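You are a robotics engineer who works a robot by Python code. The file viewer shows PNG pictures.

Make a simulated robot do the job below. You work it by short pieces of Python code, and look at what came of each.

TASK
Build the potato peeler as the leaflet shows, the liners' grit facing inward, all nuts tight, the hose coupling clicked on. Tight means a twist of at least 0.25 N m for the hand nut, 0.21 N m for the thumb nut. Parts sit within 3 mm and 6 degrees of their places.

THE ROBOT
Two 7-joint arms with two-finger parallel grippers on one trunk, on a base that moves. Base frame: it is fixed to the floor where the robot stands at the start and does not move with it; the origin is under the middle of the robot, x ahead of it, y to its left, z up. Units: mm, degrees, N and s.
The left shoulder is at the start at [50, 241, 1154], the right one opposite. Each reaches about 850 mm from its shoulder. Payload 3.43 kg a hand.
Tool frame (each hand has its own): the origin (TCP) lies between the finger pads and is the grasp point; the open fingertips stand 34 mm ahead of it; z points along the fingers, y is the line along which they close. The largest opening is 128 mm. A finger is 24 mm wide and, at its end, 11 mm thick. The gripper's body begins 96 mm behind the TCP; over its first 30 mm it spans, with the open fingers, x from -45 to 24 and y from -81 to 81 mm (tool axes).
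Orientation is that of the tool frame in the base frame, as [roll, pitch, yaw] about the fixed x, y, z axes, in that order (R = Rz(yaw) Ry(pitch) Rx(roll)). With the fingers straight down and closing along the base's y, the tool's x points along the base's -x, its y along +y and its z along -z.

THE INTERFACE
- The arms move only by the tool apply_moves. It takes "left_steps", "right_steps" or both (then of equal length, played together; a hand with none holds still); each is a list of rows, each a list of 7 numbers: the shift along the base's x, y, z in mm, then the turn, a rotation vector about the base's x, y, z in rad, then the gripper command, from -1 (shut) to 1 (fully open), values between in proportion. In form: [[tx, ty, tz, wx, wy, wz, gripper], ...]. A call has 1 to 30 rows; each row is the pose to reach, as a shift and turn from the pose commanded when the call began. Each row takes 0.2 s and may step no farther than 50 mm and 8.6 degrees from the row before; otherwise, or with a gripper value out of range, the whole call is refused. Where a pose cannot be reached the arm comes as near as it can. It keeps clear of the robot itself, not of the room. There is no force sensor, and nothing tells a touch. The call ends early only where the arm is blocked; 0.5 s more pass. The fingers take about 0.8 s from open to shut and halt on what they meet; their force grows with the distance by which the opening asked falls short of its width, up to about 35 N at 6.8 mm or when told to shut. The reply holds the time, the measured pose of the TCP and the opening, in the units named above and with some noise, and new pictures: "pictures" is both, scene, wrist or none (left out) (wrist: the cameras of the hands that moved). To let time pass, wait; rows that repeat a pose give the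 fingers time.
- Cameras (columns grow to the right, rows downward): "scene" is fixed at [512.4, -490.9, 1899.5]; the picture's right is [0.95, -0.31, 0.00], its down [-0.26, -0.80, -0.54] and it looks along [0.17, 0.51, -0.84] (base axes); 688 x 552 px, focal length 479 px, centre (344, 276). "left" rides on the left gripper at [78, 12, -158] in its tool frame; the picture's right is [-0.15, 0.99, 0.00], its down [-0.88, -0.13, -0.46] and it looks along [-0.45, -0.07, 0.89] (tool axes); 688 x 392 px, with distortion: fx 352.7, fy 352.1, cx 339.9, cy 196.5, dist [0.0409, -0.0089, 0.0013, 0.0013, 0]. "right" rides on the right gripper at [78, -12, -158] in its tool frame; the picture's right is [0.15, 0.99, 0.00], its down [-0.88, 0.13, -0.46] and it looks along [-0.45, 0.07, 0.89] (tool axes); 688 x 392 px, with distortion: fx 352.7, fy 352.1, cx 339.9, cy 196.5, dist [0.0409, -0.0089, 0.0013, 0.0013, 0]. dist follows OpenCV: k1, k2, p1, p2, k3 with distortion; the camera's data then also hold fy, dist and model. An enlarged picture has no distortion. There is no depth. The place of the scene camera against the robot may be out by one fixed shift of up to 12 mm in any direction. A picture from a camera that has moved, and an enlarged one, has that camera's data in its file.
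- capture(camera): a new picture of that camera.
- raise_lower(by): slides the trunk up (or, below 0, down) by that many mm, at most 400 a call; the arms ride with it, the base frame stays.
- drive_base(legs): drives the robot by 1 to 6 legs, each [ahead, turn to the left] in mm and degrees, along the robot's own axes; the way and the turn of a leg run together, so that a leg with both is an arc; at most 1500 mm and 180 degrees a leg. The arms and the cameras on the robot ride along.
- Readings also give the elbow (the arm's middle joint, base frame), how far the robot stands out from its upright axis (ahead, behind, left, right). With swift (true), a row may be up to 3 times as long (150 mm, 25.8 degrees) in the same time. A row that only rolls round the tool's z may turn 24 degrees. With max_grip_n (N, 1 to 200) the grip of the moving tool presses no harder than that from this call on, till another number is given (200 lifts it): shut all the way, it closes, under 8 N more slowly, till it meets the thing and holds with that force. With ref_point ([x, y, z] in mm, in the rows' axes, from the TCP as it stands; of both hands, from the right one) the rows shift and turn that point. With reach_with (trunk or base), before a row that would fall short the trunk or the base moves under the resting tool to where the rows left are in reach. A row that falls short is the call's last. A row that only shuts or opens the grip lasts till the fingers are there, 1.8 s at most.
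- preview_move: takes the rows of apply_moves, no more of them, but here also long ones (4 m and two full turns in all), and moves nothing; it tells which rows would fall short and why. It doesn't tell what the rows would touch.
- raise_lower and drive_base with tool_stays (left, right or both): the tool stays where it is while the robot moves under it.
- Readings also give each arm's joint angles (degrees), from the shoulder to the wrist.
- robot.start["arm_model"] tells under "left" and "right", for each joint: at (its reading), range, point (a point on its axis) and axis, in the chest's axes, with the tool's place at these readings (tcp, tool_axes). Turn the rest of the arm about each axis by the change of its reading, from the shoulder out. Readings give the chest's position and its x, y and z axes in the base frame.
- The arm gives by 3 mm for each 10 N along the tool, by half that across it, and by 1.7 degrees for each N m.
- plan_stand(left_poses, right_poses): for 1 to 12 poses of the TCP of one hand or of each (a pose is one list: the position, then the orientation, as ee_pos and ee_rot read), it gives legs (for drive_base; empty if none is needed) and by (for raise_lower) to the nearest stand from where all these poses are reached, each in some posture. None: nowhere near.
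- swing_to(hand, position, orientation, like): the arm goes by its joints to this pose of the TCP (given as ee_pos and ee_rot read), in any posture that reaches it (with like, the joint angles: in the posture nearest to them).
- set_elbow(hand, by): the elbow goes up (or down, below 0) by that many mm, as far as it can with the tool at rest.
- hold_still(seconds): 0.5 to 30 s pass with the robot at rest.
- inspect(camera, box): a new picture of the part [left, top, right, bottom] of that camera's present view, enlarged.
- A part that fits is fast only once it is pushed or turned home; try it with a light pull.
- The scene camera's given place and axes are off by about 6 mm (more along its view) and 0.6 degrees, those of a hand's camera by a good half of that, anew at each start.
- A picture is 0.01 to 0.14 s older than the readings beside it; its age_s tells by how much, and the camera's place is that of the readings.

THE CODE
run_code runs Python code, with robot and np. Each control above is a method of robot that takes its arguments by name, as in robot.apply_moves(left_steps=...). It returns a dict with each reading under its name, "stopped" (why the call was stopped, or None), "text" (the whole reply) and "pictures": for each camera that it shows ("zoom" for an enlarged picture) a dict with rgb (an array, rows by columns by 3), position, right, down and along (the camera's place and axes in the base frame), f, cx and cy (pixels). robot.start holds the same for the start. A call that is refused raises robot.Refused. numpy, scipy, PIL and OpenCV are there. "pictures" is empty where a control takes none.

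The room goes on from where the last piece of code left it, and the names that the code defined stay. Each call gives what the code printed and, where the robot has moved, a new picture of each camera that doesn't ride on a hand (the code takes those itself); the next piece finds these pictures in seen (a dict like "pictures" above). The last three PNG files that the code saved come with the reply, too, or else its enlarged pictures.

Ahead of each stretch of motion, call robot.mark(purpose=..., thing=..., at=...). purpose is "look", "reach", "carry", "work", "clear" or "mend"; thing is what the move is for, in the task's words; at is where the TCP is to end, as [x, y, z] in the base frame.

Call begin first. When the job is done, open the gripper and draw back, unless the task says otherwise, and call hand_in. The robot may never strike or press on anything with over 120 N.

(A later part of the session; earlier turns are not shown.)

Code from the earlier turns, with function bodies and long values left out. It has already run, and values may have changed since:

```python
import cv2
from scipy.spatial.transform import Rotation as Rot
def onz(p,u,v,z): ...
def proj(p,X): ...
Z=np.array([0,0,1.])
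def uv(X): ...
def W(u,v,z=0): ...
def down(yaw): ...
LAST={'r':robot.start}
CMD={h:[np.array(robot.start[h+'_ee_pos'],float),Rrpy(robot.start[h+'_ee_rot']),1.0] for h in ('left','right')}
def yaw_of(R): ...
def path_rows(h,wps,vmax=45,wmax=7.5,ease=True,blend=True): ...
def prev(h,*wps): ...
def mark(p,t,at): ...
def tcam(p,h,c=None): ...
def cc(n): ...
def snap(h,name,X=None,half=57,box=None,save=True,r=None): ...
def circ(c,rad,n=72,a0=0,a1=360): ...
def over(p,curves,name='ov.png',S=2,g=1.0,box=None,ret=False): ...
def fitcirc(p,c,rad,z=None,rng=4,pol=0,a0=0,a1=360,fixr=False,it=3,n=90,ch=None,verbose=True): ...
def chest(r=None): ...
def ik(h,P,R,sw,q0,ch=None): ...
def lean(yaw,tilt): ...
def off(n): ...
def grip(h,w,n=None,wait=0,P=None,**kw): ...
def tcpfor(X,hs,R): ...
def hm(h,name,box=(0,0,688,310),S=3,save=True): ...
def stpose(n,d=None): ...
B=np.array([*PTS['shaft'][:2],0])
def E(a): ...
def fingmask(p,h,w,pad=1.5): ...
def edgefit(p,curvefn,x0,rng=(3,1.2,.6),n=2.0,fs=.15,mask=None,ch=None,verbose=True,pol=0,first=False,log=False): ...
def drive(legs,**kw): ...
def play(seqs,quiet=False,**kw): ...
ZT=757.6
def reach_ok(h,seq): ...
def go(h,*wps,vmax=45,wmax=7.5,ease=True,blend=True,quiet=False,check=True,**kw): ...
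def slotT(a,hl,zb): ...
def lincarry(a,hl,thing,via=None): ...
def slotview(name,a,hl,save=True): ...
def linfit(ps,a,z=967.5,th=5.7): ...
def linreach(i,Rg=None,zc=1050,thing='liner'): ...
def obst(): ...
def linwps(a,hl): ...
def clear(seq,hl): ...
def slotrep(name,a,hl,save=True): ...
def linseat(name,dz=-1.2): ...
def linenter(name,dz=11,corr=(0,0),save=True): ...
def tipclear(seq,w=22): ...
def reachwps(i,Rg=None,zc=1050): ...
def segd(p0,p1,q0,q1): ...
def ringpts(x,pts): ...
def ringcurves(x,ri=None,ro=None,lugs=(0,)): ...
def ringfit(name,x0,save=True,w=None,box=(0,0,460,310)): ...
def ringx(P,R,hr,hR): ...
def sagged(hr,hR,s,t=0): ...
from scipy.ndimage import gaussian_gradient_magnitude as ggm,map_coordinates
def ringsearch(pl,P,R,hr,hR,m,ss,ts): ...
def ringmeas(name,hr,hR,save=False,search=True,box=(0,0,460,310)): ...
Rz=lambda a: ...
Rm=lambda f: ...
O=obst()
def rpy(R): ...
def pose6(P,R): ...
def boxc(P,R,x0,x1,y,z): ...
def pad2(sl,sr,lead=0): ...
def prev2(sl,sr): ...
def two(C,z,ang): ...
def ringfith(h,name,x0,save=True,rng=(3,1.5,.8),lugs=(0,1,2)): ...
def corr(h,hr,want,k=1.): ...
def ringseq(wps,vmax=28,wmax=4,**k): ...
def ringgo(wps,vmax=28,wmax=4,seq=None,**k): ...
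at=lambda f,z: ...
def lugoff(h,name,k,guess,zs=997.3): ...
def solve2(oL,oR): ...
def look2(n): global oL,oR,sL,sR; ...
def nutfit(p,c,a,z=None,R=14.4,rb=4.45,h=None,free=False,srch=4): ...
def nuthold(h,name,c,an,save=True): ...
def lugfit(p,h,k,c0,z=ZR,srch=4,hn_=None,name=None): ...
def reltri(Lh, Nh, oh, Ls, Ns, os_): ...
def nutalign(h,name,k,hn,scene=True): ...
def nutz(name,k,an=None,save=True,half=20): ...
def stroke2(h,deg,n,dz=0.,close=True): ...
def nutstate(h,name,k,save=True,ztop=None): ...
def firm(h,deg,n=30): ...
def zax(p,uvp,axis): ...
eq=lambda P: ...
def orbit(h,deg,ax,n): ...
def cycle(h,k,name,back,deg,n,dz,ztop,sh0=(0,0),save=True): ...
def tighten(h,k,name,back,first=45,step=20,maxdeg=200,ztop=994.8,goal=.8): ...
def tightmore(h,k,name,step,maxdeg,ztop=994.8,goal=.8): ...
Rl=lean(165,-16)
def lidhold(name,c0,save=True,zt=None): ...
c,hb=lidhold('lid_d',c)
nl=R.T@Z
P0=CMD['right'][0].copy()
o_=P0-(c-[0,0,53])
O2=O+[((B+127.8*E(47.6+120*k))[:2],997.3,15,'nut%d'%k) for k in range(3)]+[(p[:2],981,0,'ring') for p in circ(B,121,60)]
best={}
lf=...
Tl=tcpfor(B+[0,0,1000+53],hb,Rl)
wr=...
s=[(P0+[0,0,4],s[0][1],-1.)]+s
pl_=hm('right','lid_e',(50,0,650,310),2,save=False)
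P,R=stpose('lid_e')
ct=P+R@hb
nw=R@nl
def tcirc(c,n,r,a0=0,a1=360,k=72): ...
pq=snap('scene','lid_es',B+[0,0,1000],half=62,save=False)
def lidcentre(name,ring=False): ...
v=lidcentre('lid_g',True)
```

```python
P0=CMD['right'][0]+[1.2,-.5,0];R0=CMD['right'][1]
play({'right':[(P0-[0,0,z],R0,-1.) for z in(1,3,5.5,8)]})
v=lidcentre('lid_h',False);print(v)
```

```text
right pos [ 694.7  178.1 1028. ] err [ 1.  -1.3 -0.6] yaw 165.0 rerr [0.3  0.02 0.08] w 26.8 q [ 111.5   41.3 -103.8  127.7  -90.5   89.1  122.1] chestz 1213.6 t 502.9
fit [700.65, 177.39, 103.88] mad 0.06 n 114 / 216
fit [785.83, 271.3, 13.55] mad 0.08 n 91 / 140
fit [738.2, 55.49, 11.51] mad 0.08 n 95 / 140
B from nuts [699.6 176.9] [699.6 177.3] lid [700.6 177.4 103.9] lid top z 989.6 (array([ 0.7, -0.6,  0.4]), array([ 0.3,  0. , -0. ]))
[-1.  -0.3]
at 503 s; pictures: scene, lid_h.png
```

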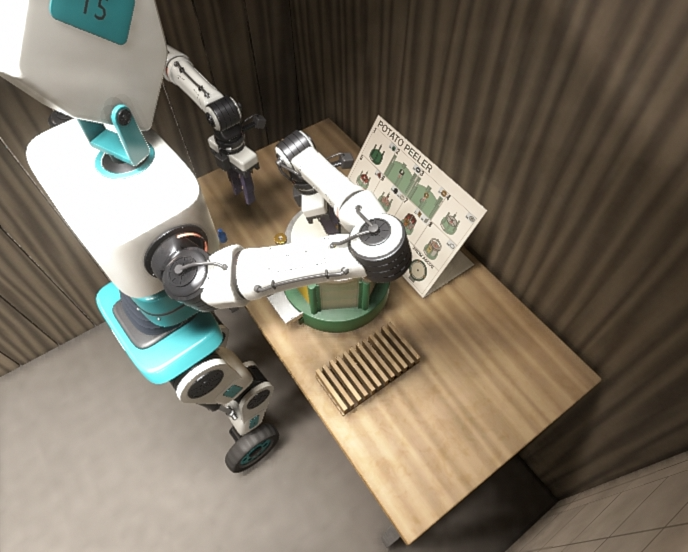

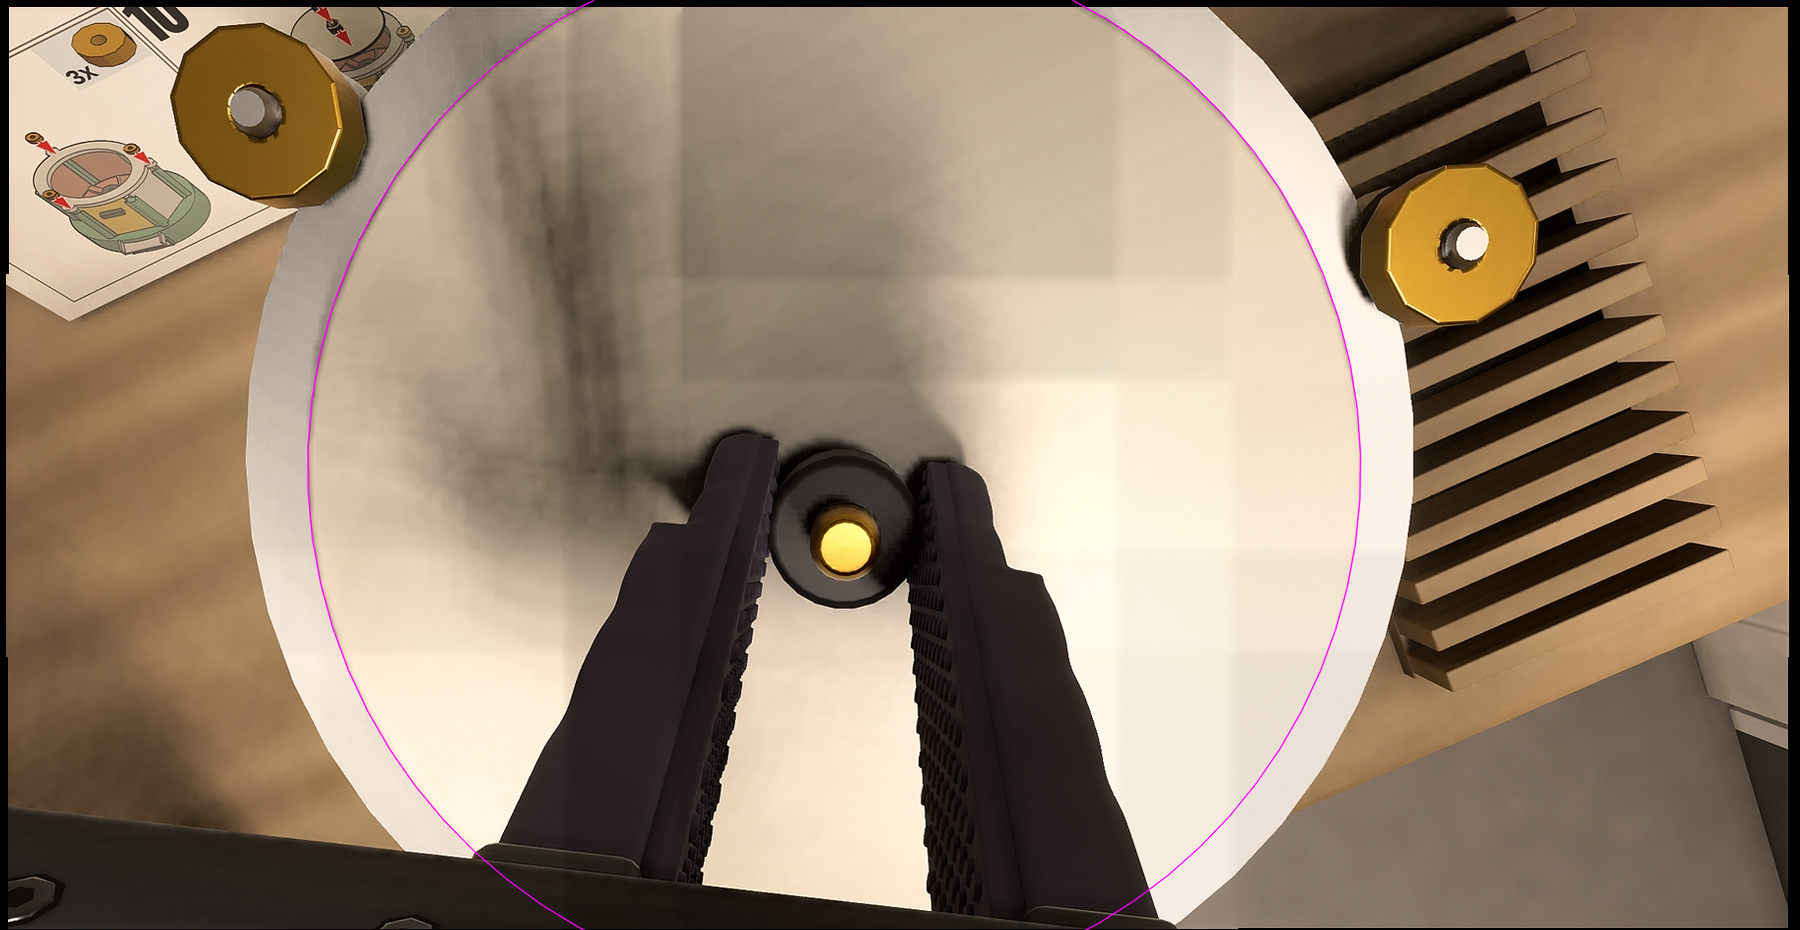

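```python
P0=CMD['right'][0]+[-.5,-.1,0];R0=CMD['right'][1]
play({'right':[(P0-[0,0,z],R0,-1.) for z in(2.5,4.5,6)]})
v=lidcentre('lid_i',False);print(v)
```

```text
right pos [ 693.6  178.7 1022.9] err [ 0.4 -0.6  0.3] yaw 165.0 rerr [ 0.37 -0.1   0.11] w 26.8 q [ 110.9   41.2 -104.2  128.1  -91.5   88.7  122.7] chestz 1213.7 t 503.7
fit [699.6, 177.74, 103.89] mad 0.06 n 115 / 216
fit [786.04, 271.74, 13.35] mad 0.07 n 84 / 140
fit [738.54, 55.82, 11.3] mad 0.08 n 92 / 140
B from nuts [699.9 177.4] [699.9 177.6] lid [699.6 177.7 103.9] lid top z 984.5 (array([-0. , -0.2,  1.3]), array([ 0.3, -0.1, -0. ]))
[ 0.3 -0.2]
at 504 s; pictures: scene, lid_i.png
```

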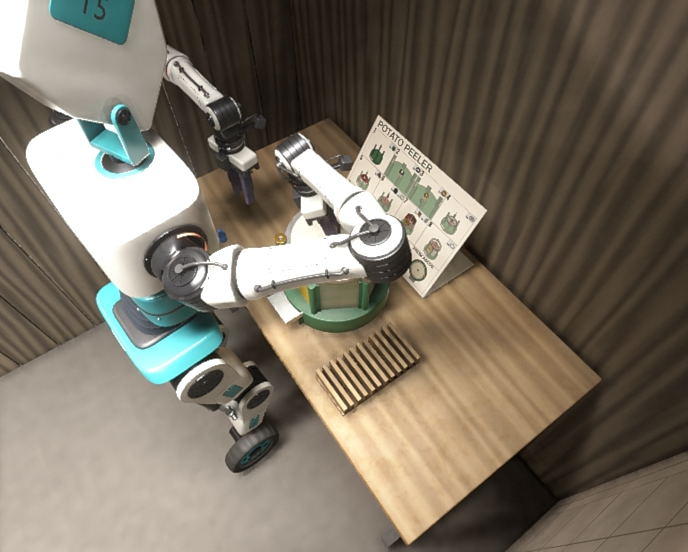

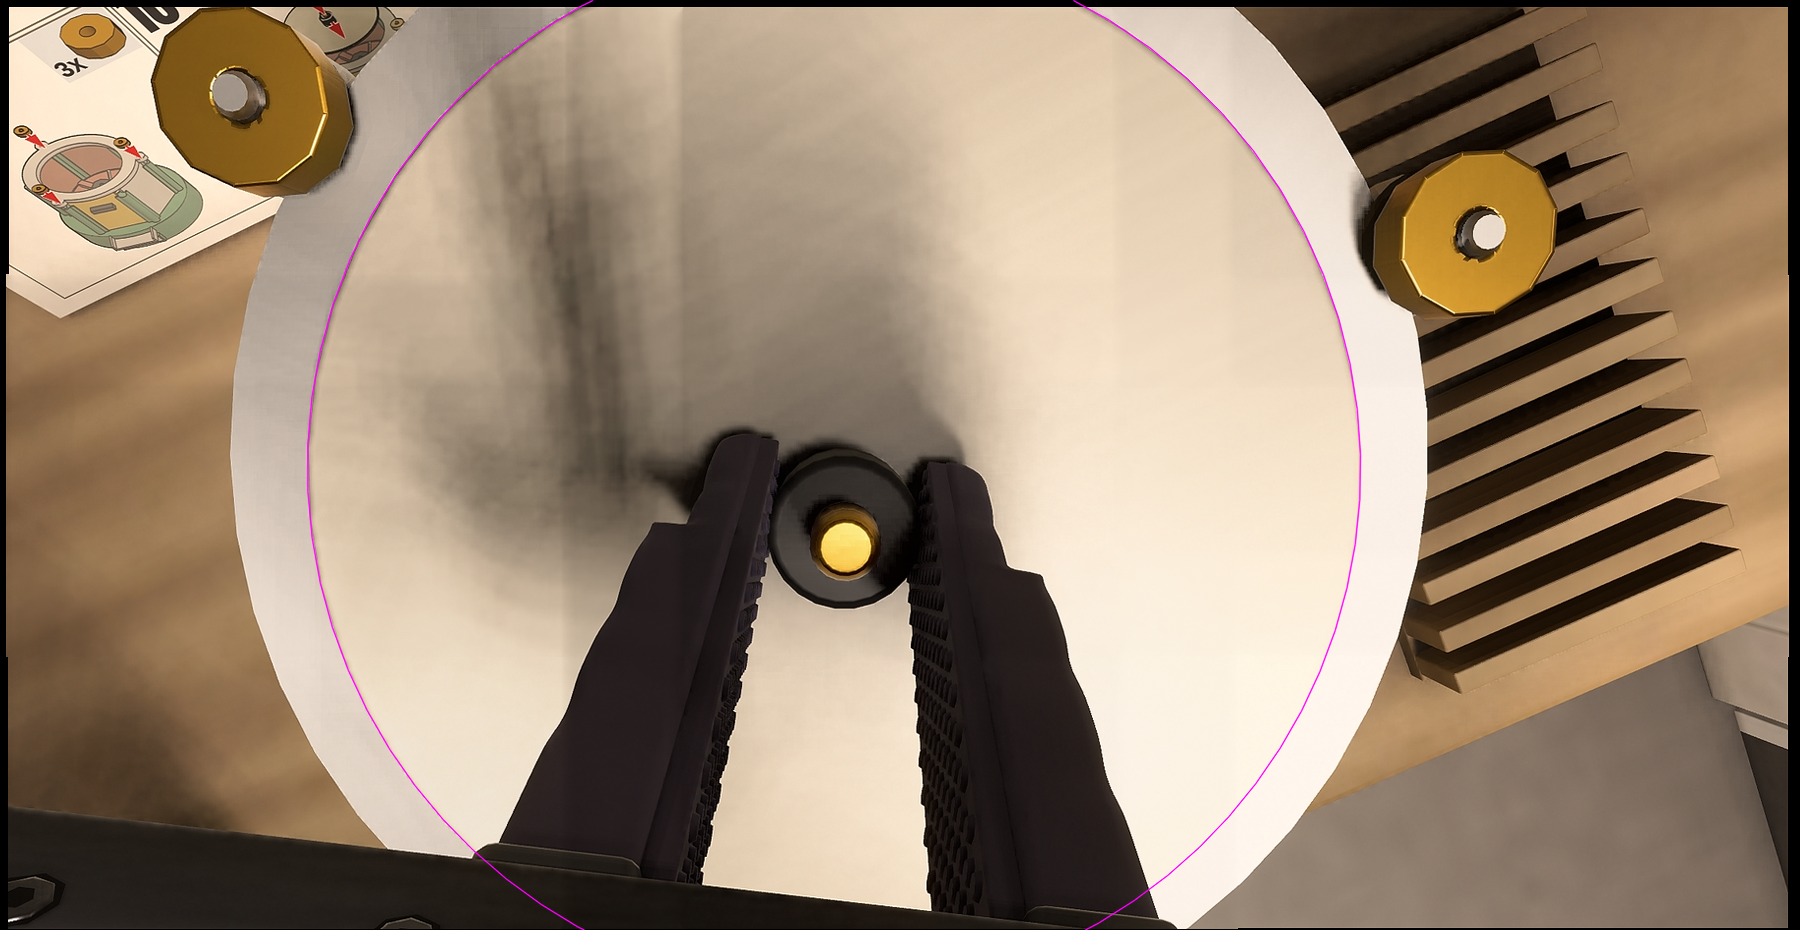

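```python
def ringr(name):
    p=cc(name);P,R=stpose(name);ct=P+R@hb;z=ct[2]-39.3-4.5
    m=fingmask(p,'right',27,2)
    y=edgefit(p,lambda y:[circ([y[0],y[1],z],y[2],20,a0,a1) for a0,a1 in((58,130),(200,275))],[*ct[:2],120.3],rng=(2,.8),n=3,mask=m);return y
ringr('lid_i')
play({'right':[(CMD['right'][0]-[0,0,2.2],R0,-1.)]})
hm('right','lid_j',(50,0,650,310),3,save=False);ringr('lid_j');print(off('lid_j'))
```

```text
fit [700.55, 178.06, 120.28] mad 0.05 n 58 / 80
right pos [ 693.6  178.6 1022.9] err [ 0.4 -0.7  2.5] yaw 165.0 rerr [ 0.37 -0.1   0.11] w 26.8 q [ 110.8   41.2 -104.2  128.1  -91.6   88.7  122.7] chestz 1214.4 t 504.2
fit [700.6, 177.74, 120.28] mad 0.05 n 58 / 80
(array([-0. , -0.8,  3.6]), array([ 0.3, -0.1, -0. ]))
at 504 s; pictures: scene, 1605_zoom.png, 1606_zoom.png, 1607_zoom.png
```

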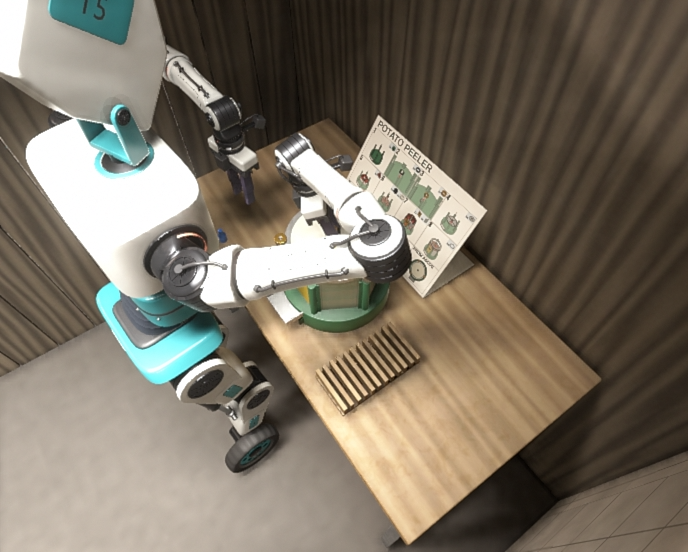

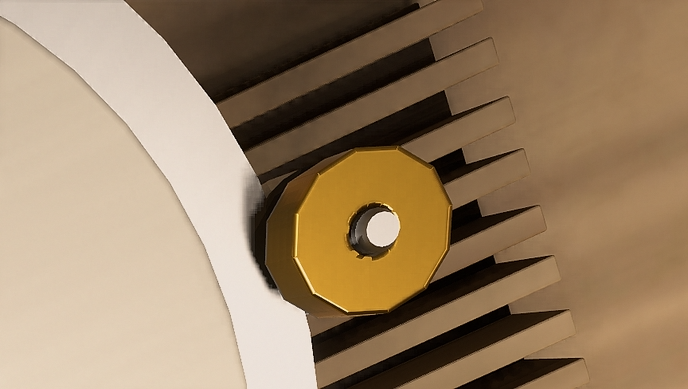

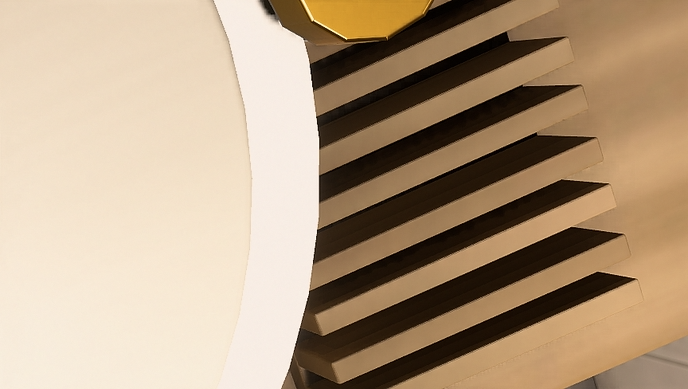

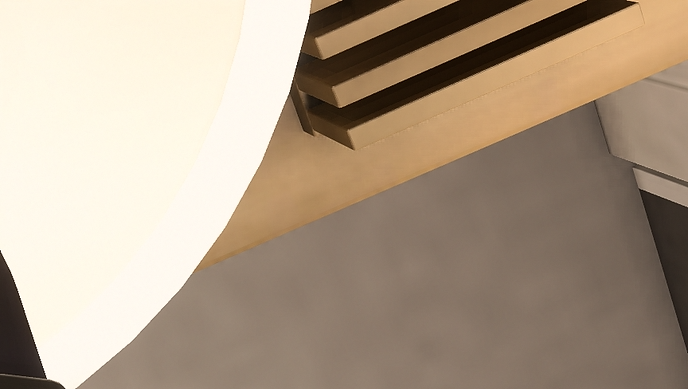

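```python
P0=CMD['right'][0]+[0,0,3];Pk=np.array([770,-110,1075.])
mark('clear','lid',Pk)
grip('right',46,P=P0,quiet=True)
d=Pk-P0;d[2]=0
go('right',(P0+[-2,0,28],None,None),(P0+d*.1+[0,0,55],None,None),(Pk,lean(185,-5),60),vmax=40)
pq=snap('scene','lidon',B+[0,0,990],half=62,save=True)
pb=snap('left','blue_a',np.array([432,433,782.]),half=40,save=True)
```

```text
right pos [ 770.5 -110.7 1074.5] err [ 0.5 -0.7 -0.5] yaw -174.9 rerr [0.29 0.13 0.13] w 60.0 q [115.9  93.3 -96.5 113.1 -86.4 104.2  37.4] chestz 1215.0 t 507.4
at 507 s; pictures: scene, lidon.png, blue_a.png
```

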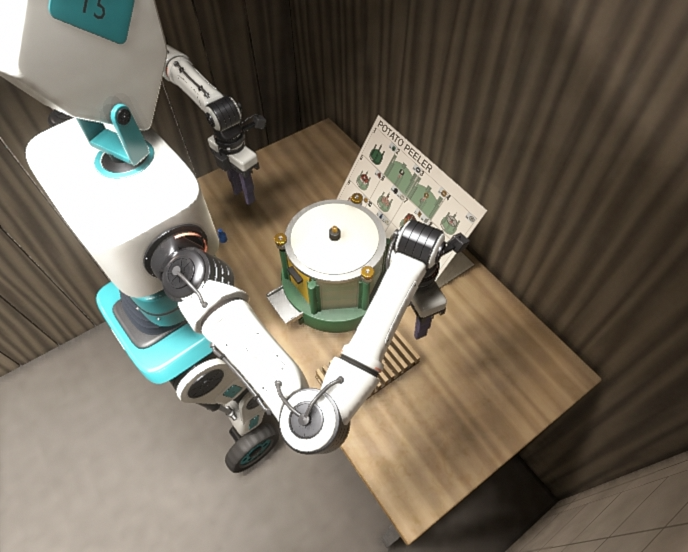

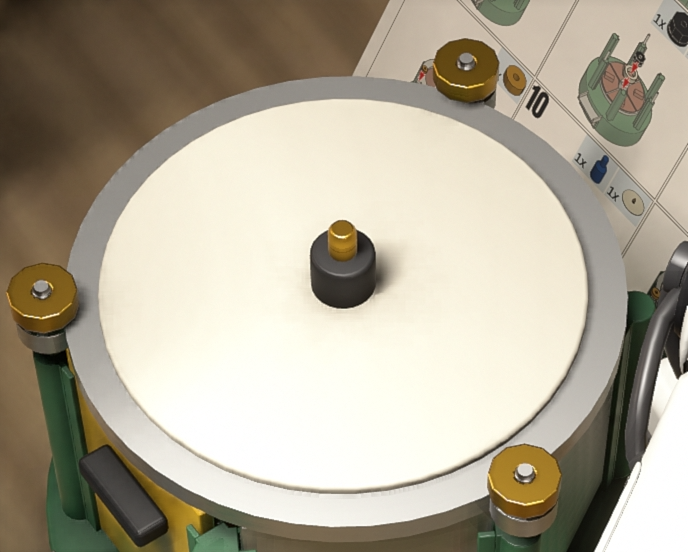

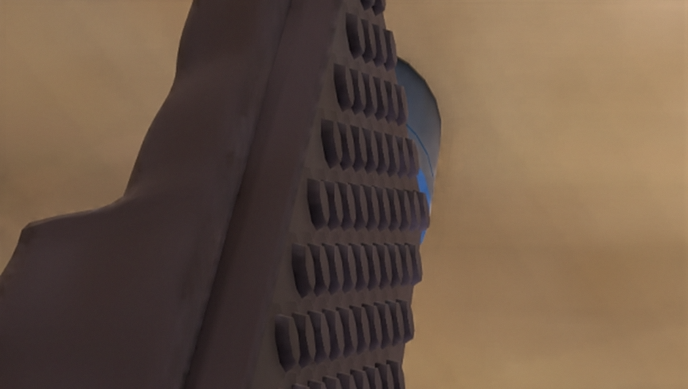

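```python
pq=cc('blue_s')
cb_,rb_=fitcirc(pq,onz(pq,366,349,ZT),11.5,rng=2,a0=[(195,350)],ch=[-1,0,1])
print('top',zax(pq,(316,205),cb_),'shoulder',zax(pq,(341,276),cb_),'barb base',zax(pq,(331,252),cb_),'groove',zax(pq,(346,295),cb_))
over(pq,[circ(cb_,rb_),circ([*cb_[:2],781],rb_),circ([*cb_[:2],802],5.5),circ([*cb_[:2],787],5.5)],S=2,box=(200,130,500,450),name='blue_s.png')
BC=cb_*[1,1,0]
for yw in(-150,-163,-130):
    prev('left',(BC+[25,0,875],yw,40),(BC+[4,0,845],None,None),(BC+[0,0,800],None,None))
q=np.array(LAST['r']['left_joint angles']);cp,cR=chest()
for P,yw,h_ in[(BC+[0,0,845],-150,22.4),(BC+[0,0,800],-150,22.4),(B+[0,0,1075],-110,10),(B+[0,0,1050],-110,10),(B+[0,0,1050],-110,22.4)]:
    q,e,s=ik('left',P,down(yw),90,q,(cp,Rz(h_)));print(np.round(q),round(e,1),round(s))
```

```text
circle [431.53, 433.33, 757.6] r 11.76 mad 0.03 n 38
top [431.6 433.3 801.8] shoulder [431.7 433.3 781. ] barb base [431.4 433.3 788.3] groove [431.4 433.3 775.5]
every row is in reach
every row is in reach
every row is in reach
[  73.   46. -108.  140.   58.  -80.  -74.] 0.0 90
[  67.   45. -111.  134.   51.  -77.  -75.] 0.0 90
[ 99.  -5. -83.  75.  97. -99. -39.] 0.0 90
[ 96.  -4. -85.  76.  95. -96. -39.] 0.0 90
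[ 97. -21. -84.  60.  94. -96. -50.] 0.0 90
at 507 s; pictures: scene, blue_s.png
```

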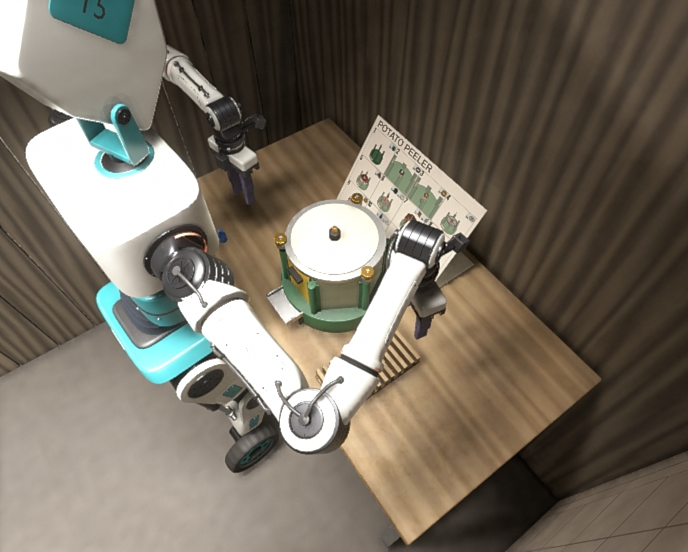

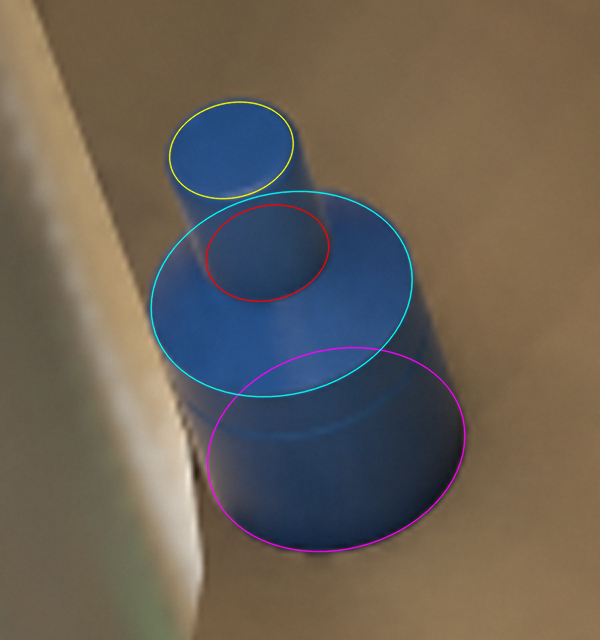

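```python
mark('reach','hose coupling',BC+[0,0,798])
go('left',(BC+[28,-2,880],-150,40),(BC+[3,0,843],None,None),vmax=35)
def bluelook(name,c0,save=True,srch=3.):
    pz=snap('left',name,c0-[0,0,15],half=57,save=False);P,R=stpose(name);m=fingmask(pz,'left',LAST['r']['left_width'],0)
    im=pz['rgb'].astype(float);G=sum(ggm(np.log(im[...,k]+12),2.0) for k in range(3))*(~m);best=None
    for dx in np.arange(-srch,srch+.1,.3):
        for dy in np.arange(-srch,srch+.1,.3):
            c=c0+[dx,dy,0];q=proj(pz,np.vstack([circ(c,5.5,24),circ(c-[0,0,20.8],11.9,36)]));sc=np.sqrt(map_coordinates(G,[q[:,1],q[:,0]],order=1)).sum()
            if best is None or sc>best[0]: best=(sc,c)
    c=best[1]
    x=edgefit(pz,lambda x:[circ([x[0],x[1],c0[2]],x[4],24),circ([x[2],x[3],c0[2]-20.8],x[5],36)],[c[0],c[1],c[0],c[1],5.5,11.9],rng=(.6,.4),n=1,log=True,mask=m)
    c=np.array([x[0],x[1],c0[2]]);cs=np.array([x[2],x[3],c0[2]-20.8]);hc=R.T@(cs-P)
    print('shoulder in tool',hc.round(2).tolist(),'top in tool',(R.T@(c-P)).round(2).tolist(),off(name))
    if save: over(pz,[circ(c,x[4]),circ(cs,x[5]),circ(cs-[0,0,23.4],x[5])],S=1,g=.6,name=name+'.png')
    return c,cs,hc
ct,cs,hc=bluelook('blue_b',BC+[0,0,801.8])
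```

```text
left pos [436.2 435.4 842.2] err [ 1.7  2.1 -0.8] yaw -150.1 rerr [-0.04 -0.14 -0.1 ] w 40.1 q [  70.8   46.5 -106.2  139.1   58.1  -81.2  -75.5] chestz 1215.0 t 509.0
fit [430.22, 433.54, 429.94, 433.44, 5.91, 11.88] mad 0.03 n 93 / 96
shoulder in tool [-5.7, -2.18, 61.63] top in tool [-5.38, -2.09, 40.83] (array([ 1.3,  1.1, -0.4]), array([-0.1, -0.1, -0.1]))
at 509 s; pictures: scene, blue_b.png
```

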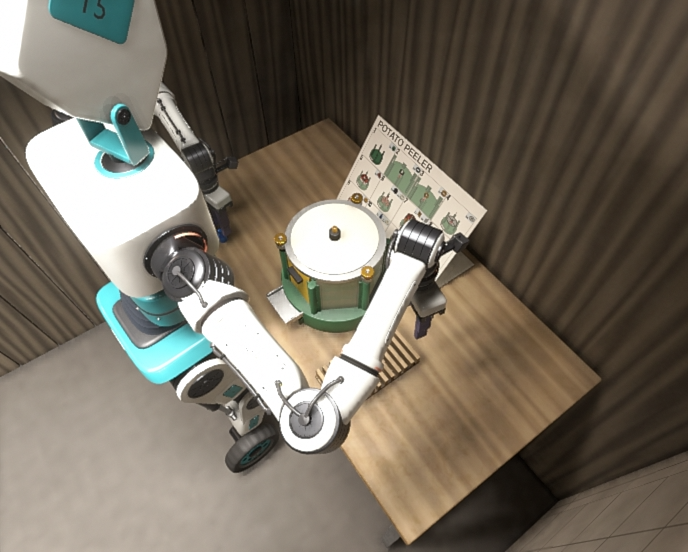

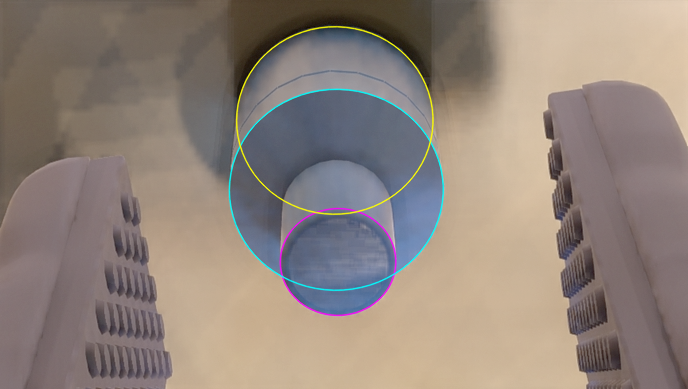

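```python
Pg=CMD['left'][0]+CMD['left'][1]@(hc-[0,0,16.5])+[.8,.5,0]
go('left',(Pg+[0,0,28],None,None),(Pg,None,None),vmax=18,quiet=True)
ct,cs,hc=bluelook('blue_c',ct,save=False)
grip('left',0,n=200,P=CMD['left'][0]+CMD['left'][1]@(hc*[.7,.9,0]))
ct,cs,hc=bluelook('blue_d',ct)
```

```text
fit [428.92, 432.81, 428.99, 432.8, 5.66, 11.92] mad 0.03 n 91 / 96
shoulder in tool [-0.71, -0.12, 17.28] top in tool [-0.75, -0.13, -3.52] (array([0.3, 0.2, 0.4]), array([-0. , -0.1, -0.2]))
left pos [428.9 432.8 797.1] err [ 0.1  0.1 -0.8] yaw -150.2 rerr [-0.09 -0.05 -0.2 ] w 22.7 q [  65.2   45.3 -110.1  134.4   50.1  -77.4  -75.7] chestz 1215.0 t 511.4
fit [430.13, 433.07, 429.88, 432.92, 5.9, 11.89] mad 0.03 n 70 / 96
shoulder in tool [0.36, -0.01, 16.62] top in tool [0.67, 0.03, -4.18] (array([ 0.7,  0. , -0.3]), array([-0.1, -0.1, -0.2]))
at 511 s; pictures: scene, blue_d.png
```

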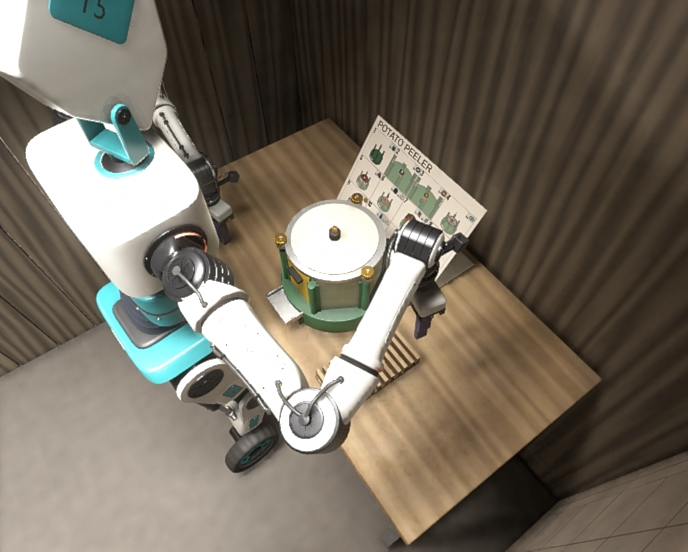

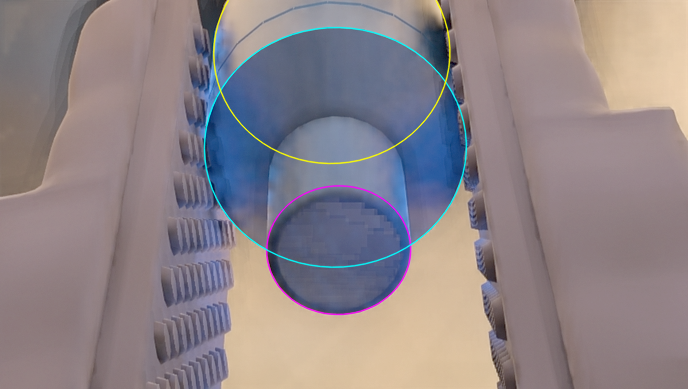

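```python
hbot=hc+[-.3,0,23.4];cp,cR=chest();dh=-12.4
NT=np.array([700.3,177.4,1023.6]);Th=tcpfor(NT+[0,0,24],hbot,down(-106))
Pb=cp*[1,1,0]+Rz(-dh)@(Th-cp*[1,1,0]);P0=CMD['left'][0].copy();print(Pb)
wl=[(P0+[2,0,25],None,None),(np.array([470,425,900.]),-143,None),(np.array([565,375,1040.]),-120,None),(np.array([665,300,1086.]),-98,None),(Pb,-106-dh,None)]
mark('carry','hose coupling',Th-[0,0,40])
go('left',*wl,vmax=42)
drive([[0,dh]])
def nipfit(name,save=True):
    pz=snap('left',name,NT,half=57,save=False);P,R=stpose(name);cb=P+R@hbot
    m=fingmask(pz,'left',23,.5).astype(np.uint8);q=tcam(pz,'left')
    cv2.fillConvexPoly(m,cv2.convexHull(proj(q,np.vstack([circ(hc,12.5,24),circ(hbot,12.5,24)])).astype(np.int32)),1);m=m>0
    G=ggm(np.log(pz['rgb'].astype(float).mean(2)+12),2.0)*(~m);best=None
    yw=yaw_of(R)+180
    cv=lambda x:[circ([x[0],x[1],NT[2]-38.8],13.6,20,yw-75,yw+75),circ([x[0],x[1],NT[2]-16.5],5.9,12,yw-80,yw+80)]
    for dx in np.arange(-8,8.1,.4):
        for dy in np.arange(-8,8.1,.4):
            x=[cb[0]+dx,cb[1]+dy];q_=proj(pz,np.vstack(cv(x)));sc=np.sqrt(map_coordinates(G,[q_[:,1],q_[:,0]],order=1)).sum()
            if best is None or sc>best[0]: best=(sc,x)
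    x=edgefit(pz,cv,best[1],rng=(.7,.4),n=.8,mask=m,log=True)
    print('coupling bottom',cb.round(2),'nipple-coupling',(x-cb[:2]).round(2),off(name))
    if save: over(pz,cv(x)+[circ(cb,11.9),circ([x[0],x[1],NT[2]],4.6),circ([x[0],x[1],NT[2]-16.5],13.3)],S=1,g=.6,name=name+'.png')
    return x-cb[:2],cb
v,cb=nipfit('nip_a')
pq=snap('scene','nip_as',NT+[0,0,10],half=20,save=True)
```

```text
[ 693.9  270.1 1087.6]
left pos [ 693.4  271.2 1086.7] err [-0.5  1.1 -0.9] yaw -93.2 rerr [-0.1   0.01  0.4 ] w 22.7 q [100.7  -4.5 -82.9  74.7  98.8 -98.7 -35.2] chestz 1215.0 t 514.5
t: 515.7
left_ee_pos: [700.4, 178.6, 1085.3]
left_ee_rot: [-179.8, 0.1, 74.4]
left_width: 22.7
left_joint angles: [100.6, -4.5, -82.9, 74.6, 98.7, -98.8, -35.4]
left_elbow: [582.7, 452.0, 1276.8]
right_ee_pos: [693.5, -209.1, 1075.3]
right_ee_rot: [-179.8, -5.0, -7.1]
right_width: 60.0
right_joint angles: [115.8, 93.4, -96.4, 113.3, -86.4, 104.3, 37.5]
right_elbow: [420.0, -336.7, 1213.2]
trunk travel left (down, up): [-386.0, 15.0]
robot x, y, heading: [269.3, 193.2, 10.3]
stands out: [490.0, 280.0, 296.0, 608.0]
chest position: [269.8, 196.5, 1215.2]
chest axes: [[0.9843, 0.1766, -0.0003], [-0.1766, 0.9843, -0.0006], [0.0002, 0.0006, 1.0]]
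robot uv [315.5 109. ]
fit [699.23, 176.44] mad 0.06 n 34 / 52
coupling bottom [ 700.   179.6 1046. ] nipple-coupling [-0.8 -3.2] (array([ 0.1, -0. , -0. ]), array([ 0., -0.,  0.]))
at 516 s; pictures: scene, nip_a.png, nip_as.png
```

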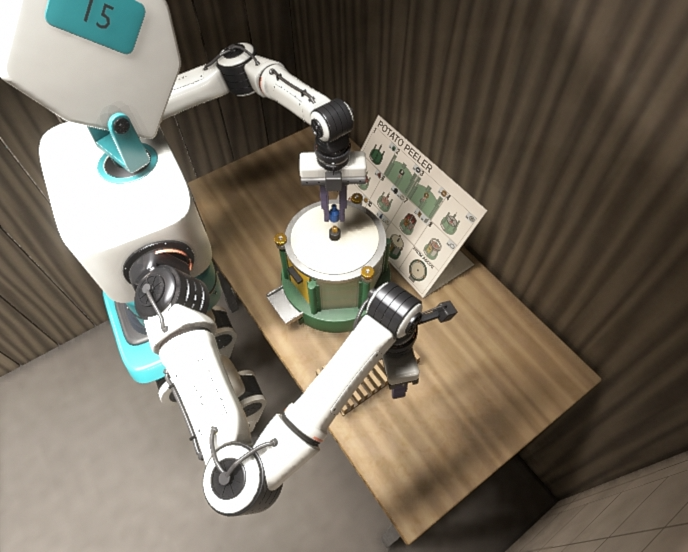

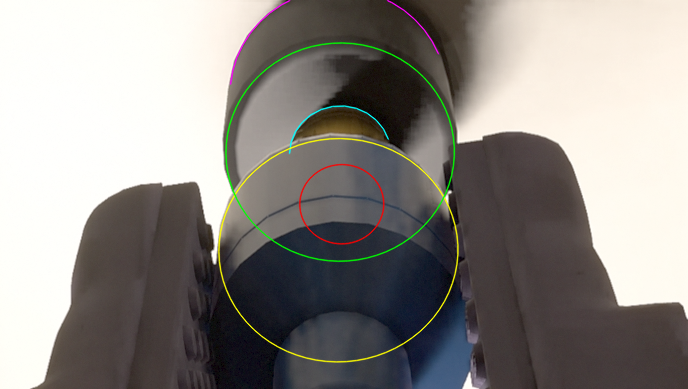

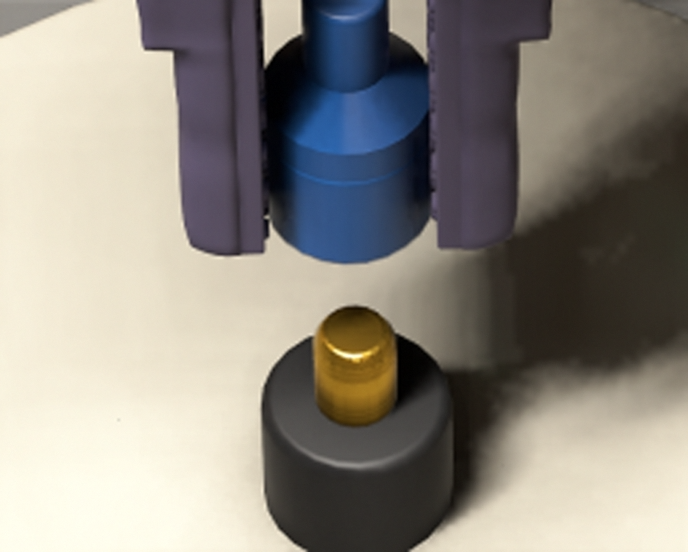

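```python
hbot=hbot+[.35,0,0]
def nipboth(name,first=False):
    global NTs
    v,cb=nipfit(name,save=True);pq=snap('scene',name+'s',NT+[0,0,8],half=20,save=False)
    if first: NTs,_=fitcirc(pq,NT-[0,0,16.5],5.9,rng=2,a0=[(190,320)],fixr=True,ch=[1,.3,-1])
    cs_,_=fitcirc(pq,cb,11.9,rng=2.5,a0=[(205,305)],fixr=True,ch=[-1,0,1],pol=-1)
    Lh=np.array([cb[0]+v[0],cb[1]+v[1],NT[2]-16.5])
    w=reltri(Lh,cb,cc(name)['position'],NTs,cs_,pq['position'])
    over(pq,[circ(cs_,11.9),circ(NTs,5.9)],S=1,name=name+'s.png');return w
w=nipboth('nip_b',True)
```

```text
fit [699.25, 176.46] mad 0.06 n 34 / 52
coupling bottom [ 700.1  179.9 1046. ] nipple-coupling [-0.8 -3.5] (array([ 0.1, -0. , -0. ]), array([ 0., -0.,  0.]))
circle [700.69, 177.11, 1007.1] r 5.90 mad 0.06 n 32
circle [701.75, 181.47, 1045.97] r 11.90 mad 0.04 n 25
lug-nut [-0.93, -3.74, -39.63] [-0.88, -3.75, -39.63] hand only [-0.83, -3.49, -38.87]
at 516 s; pictures: nip_b.png, nip_bs.png
```

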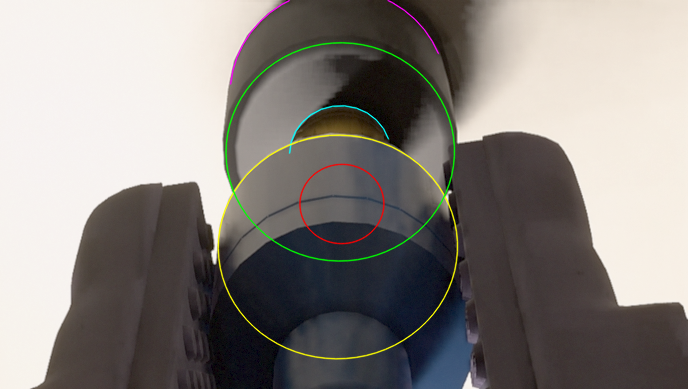

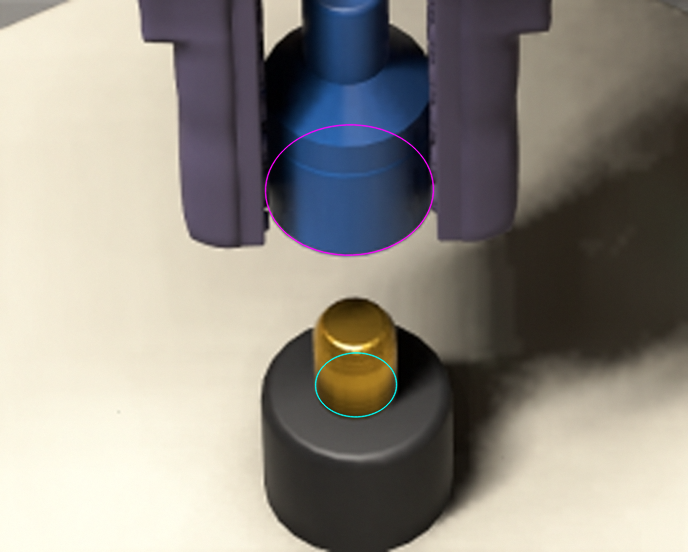

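```python
go('left',(CMD['left'][0]+[w[0],w[1],-12],None,None),(CMD['left'][0]+[w[0],w[1],-20],None,None),vmax=10)
def nipfit(name,save=True):
    pz=snap('left',name,NT-[0,0,12],half=57,save=False);P,R=stpose(name);cb=P+R@hbot
    m=fingmask(pz,'left',23,.5).astype(np.uint8);q=tcam(pz,'left')
    cv2.fillConvexPoly(m,cv2.convexHull(proj(q,np.vstack([circ(hc,12.3,24),circ(hbot,12.3,24)])).astype(np.int32)),1);m=m>0
    yw=yaw_of(R)+180
    cv=lambda x:[circ([x[0],x[1],NT[2]-38.8],13.6,20,yw-88,yw+88)]
    x=edgefit(pz,cv,cb[:2],rng=(2.2,.7,.4),n=.8,mask=m,log=True)
    print('coupling bottom',cb.round(2),'nipple-coupling',(x-cb[:2]).round(2),off(name))
    if save: over(pz,cv(x)+[circ(cb,11.9),circ([x[0],x[1],NT[2]-16.5],13.3)],S=1,g=.6,name=name+'.png')
    return x-cb[:2],cb
w=nipboth('nip_c')
```

```text
left pos [ 698.9  174.2 1066.1] err [-0.2 -1.6  0.1] yaw -105.8 rerr [ 0.08  0.04 -0.17] w 22.7 q [ 98.6  -4.9 -84.2  75.3  97.1 -97.1 -34.8] chestz 1215.8 t 516.9
fit [699.22, 176.35] mad 0.08 n 37 / 40
coupling bottom [ 699.5  175.3 1026.3] nipple-coupling [-0.2  1.1] (array([ 0.3, -1. ,  0.4]), array([ 0. , -0.1, -0.1]))
circle [700.7, 176.09, 1026.35] r 11.90 mad 0.17 n 25
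lug-nut [-0.23, 1.09, -19.25] [-0.01, 1.02, -19.26] hand only [-0.23, 1.09, -19.25]
at 517 s; pictures: scene, nip_c.png, nip_cs.png
```

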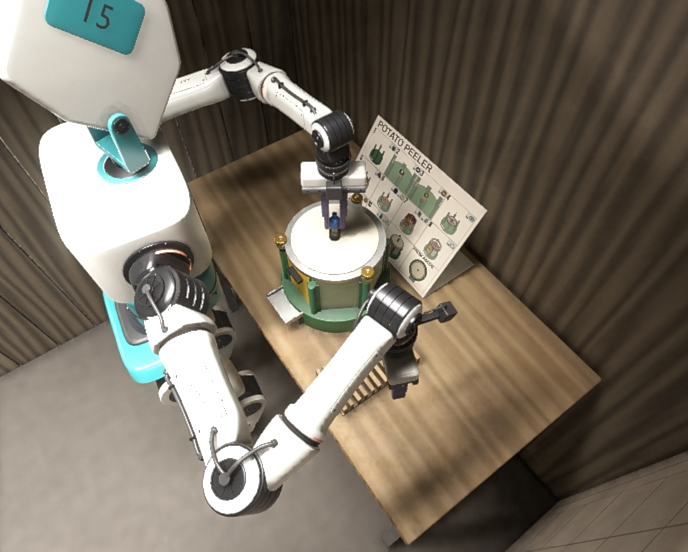

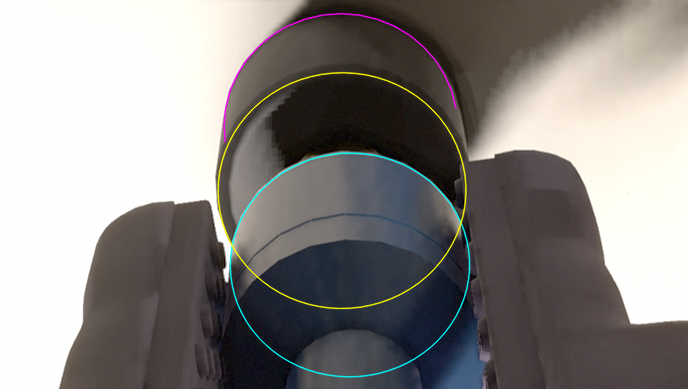

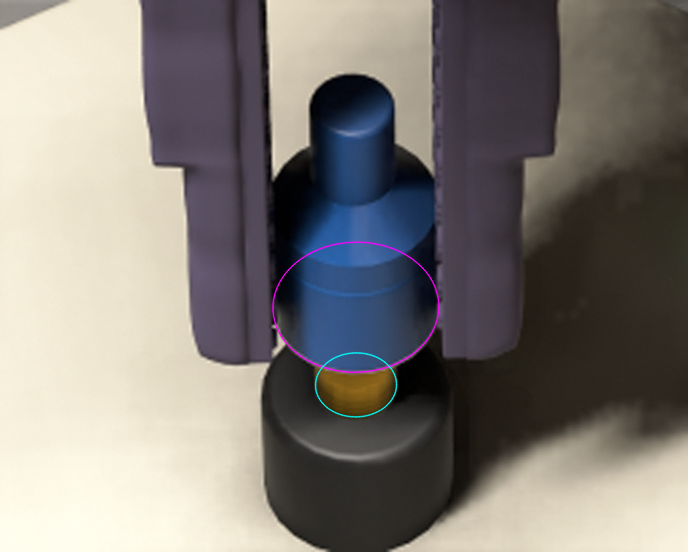

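```python
w=nipboth('cpA1');print(w, off('cpA1'))
```

```text
fit [699.21, 176.35] mad 0.07 n 37 / 40
coupling bottom [ 699.5  175.3 1026.3] nipple-coupling [-0.2  1.1] (array([ 0.3, -1. ,  0.4]), array([ 0. , -0.1, -0.1]))
circle [700.82, 176.05, 1026.35] r 11.90 mad 0.16 n 25
lug-nut [-0.24, 1.09, -19.25] [-0.13, 1.06, -19.25] hand only [-0.24, 1.09, -19.25]
[ -0.2   1.1 -19.3] (array([ 0.3, -1. ,  0.4]), array([ 0. , -0.1, -0.1]))
at 517 s; pictures: cpA1.png, cpA1s.png
```

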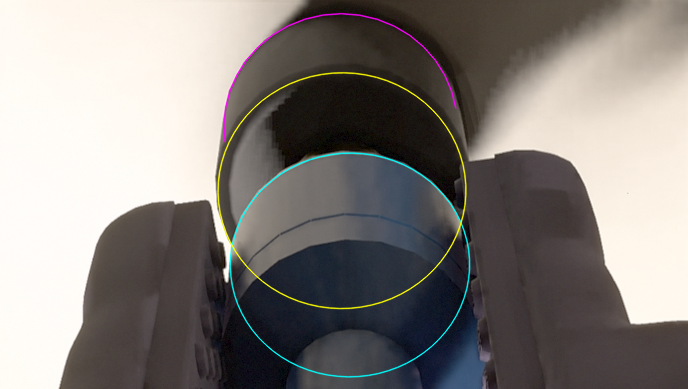

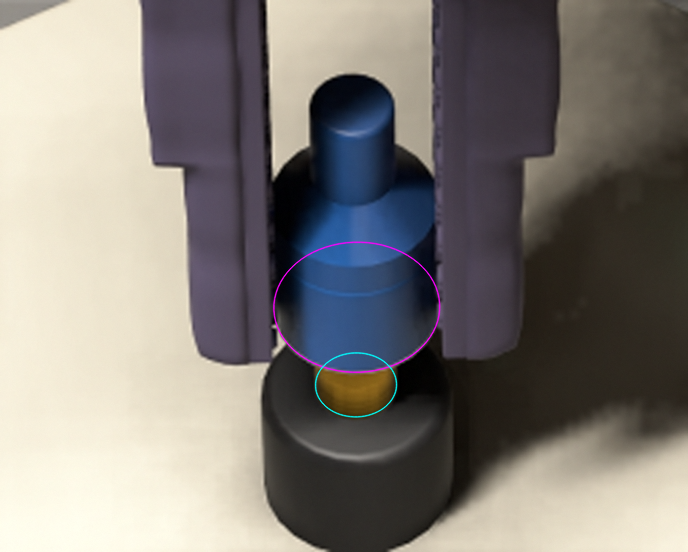

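```python
P0=CMD['left'][0].copy();R0=CMD['left'][1].copy()
Pc=P0+[-0.15,1.05,0]
mark('carry','hose coupling',Pc+[0,0,-11])
seq=[(Pc+[0,0,-z],R0,-1.) for z in (0.8,2.5,5,8,11)]
play({'left':seq})
pq=snap('scene','cpA2s',NT+[0,0,0],half=22)
pz=snap('left','cpA2',NT-[0,0,12],half=57)
print(off('cpA2'))
```

```text
left pos [ 697.9  176.9 1056.1] err [-1.1  0.   1.1] yaw -105.6 rerr [ 0.12 -0.18  0.03] w 22.7 q [ 97.7  -4.6 -84.7  76.1  96.3 -96.4 -34.4] chestz 1215.8 t 518.2
(array([-0.5, -0.3,  2.1]), array([ 0.1, -0.2,  0. ]))
at 518 s; pictures: scene, cpA2s.png, cpA2.png
```

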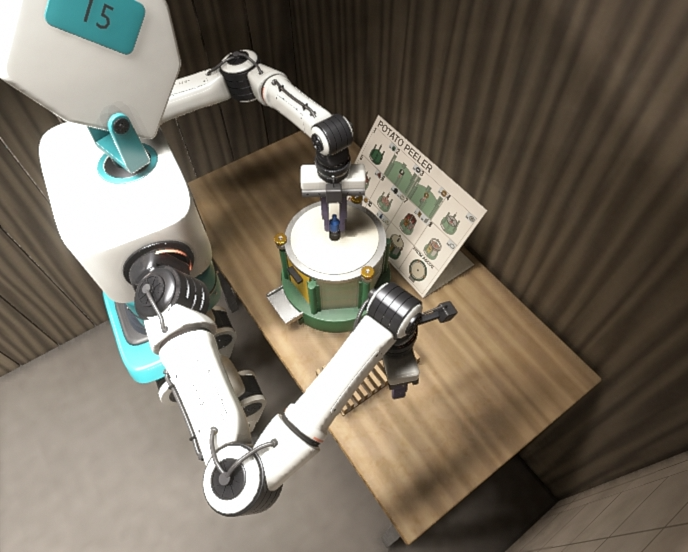

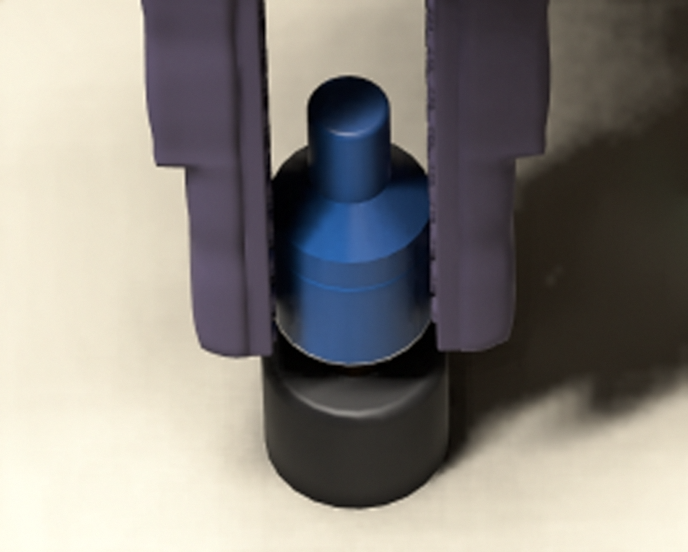

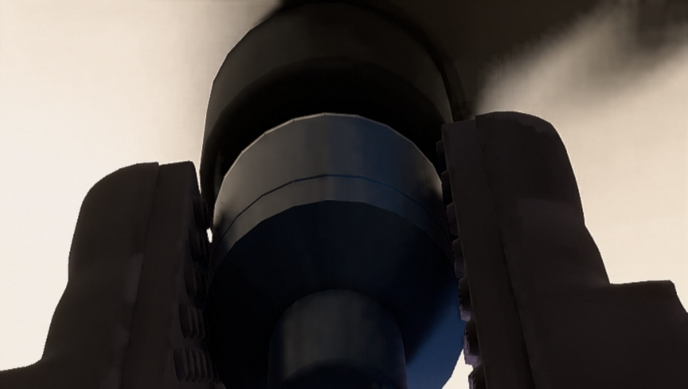

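```python
w=nipboth('cpA3');print(w, off('cpA3'))
```

```text
fit [698.6, 177.5] mad 0.06 n 36 / 40
coupling bottom [ 698.6  177.  1017.1] nipple-coupling [0.1 0.5] (array([-0.5, -0.3,  2.1]), array([ 0.1, -0.2,  0. ]))
circle [700.58, 177.48, 1017.07] r 11.90 mad 0.04 n 25
lug-nut [-0.05, 0.28, -10.67] [0.26, 0.17, -10.68] hand only [0.05, 0.51, -9.97]
[  0.1   0.2 -10.7] (array([-0.5, -0.3,  2.1]), array([ 0.1, -0.2,  0. ]))
at 518 s; pictures: cpA3.png, cpA3s.png
```

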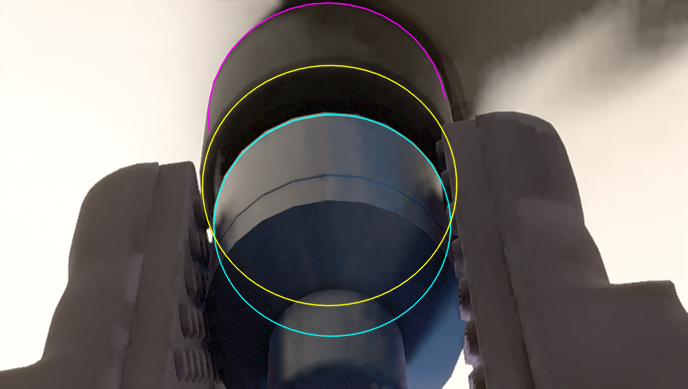

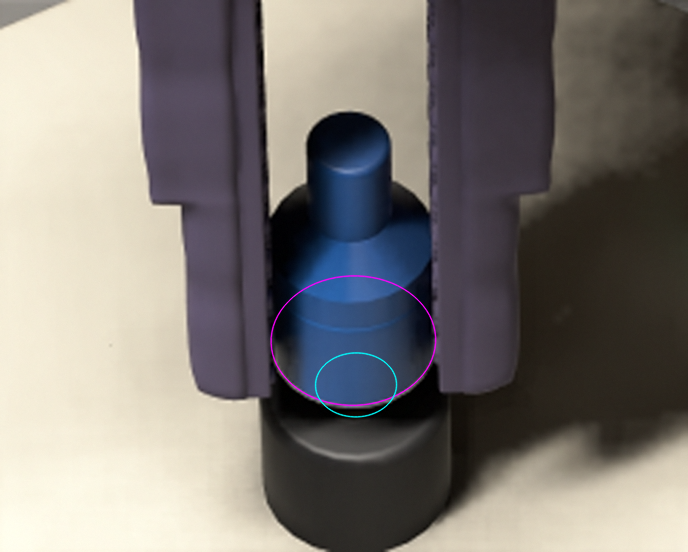

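```python
mark('work','hose coupling',Pc+[0,0,-19.3])
seq=[(Pc+[0,0,-z],R0,-1.) for z in (14,17,20,22.5,24.5,25.5)]
play({'left':seq})
pq=snap('scene','cpA4s',NT+[0,0,0],half=22)
pz=snap('left','cpA4',NT-[0,0,12],half=57)
print(off('cpA4'))
```

```text
left pos [ 697.8  175.6 1046.9] err [-1.2 -1.3  6.4] yaw -105.8 rerr [-0.06 -0.44 -0.17] w 22.7 q [ 96.5  -4.3 -85.3  76.9  95.2 -95.4 -34.1] chestz 1215.8 t 519.5
(array([-0.7, -0.6,  6.3]), array([-0. , -0.4, -0.1]))
at 520 s; pictures: scene, cpA4s.png, cpA4.png
```

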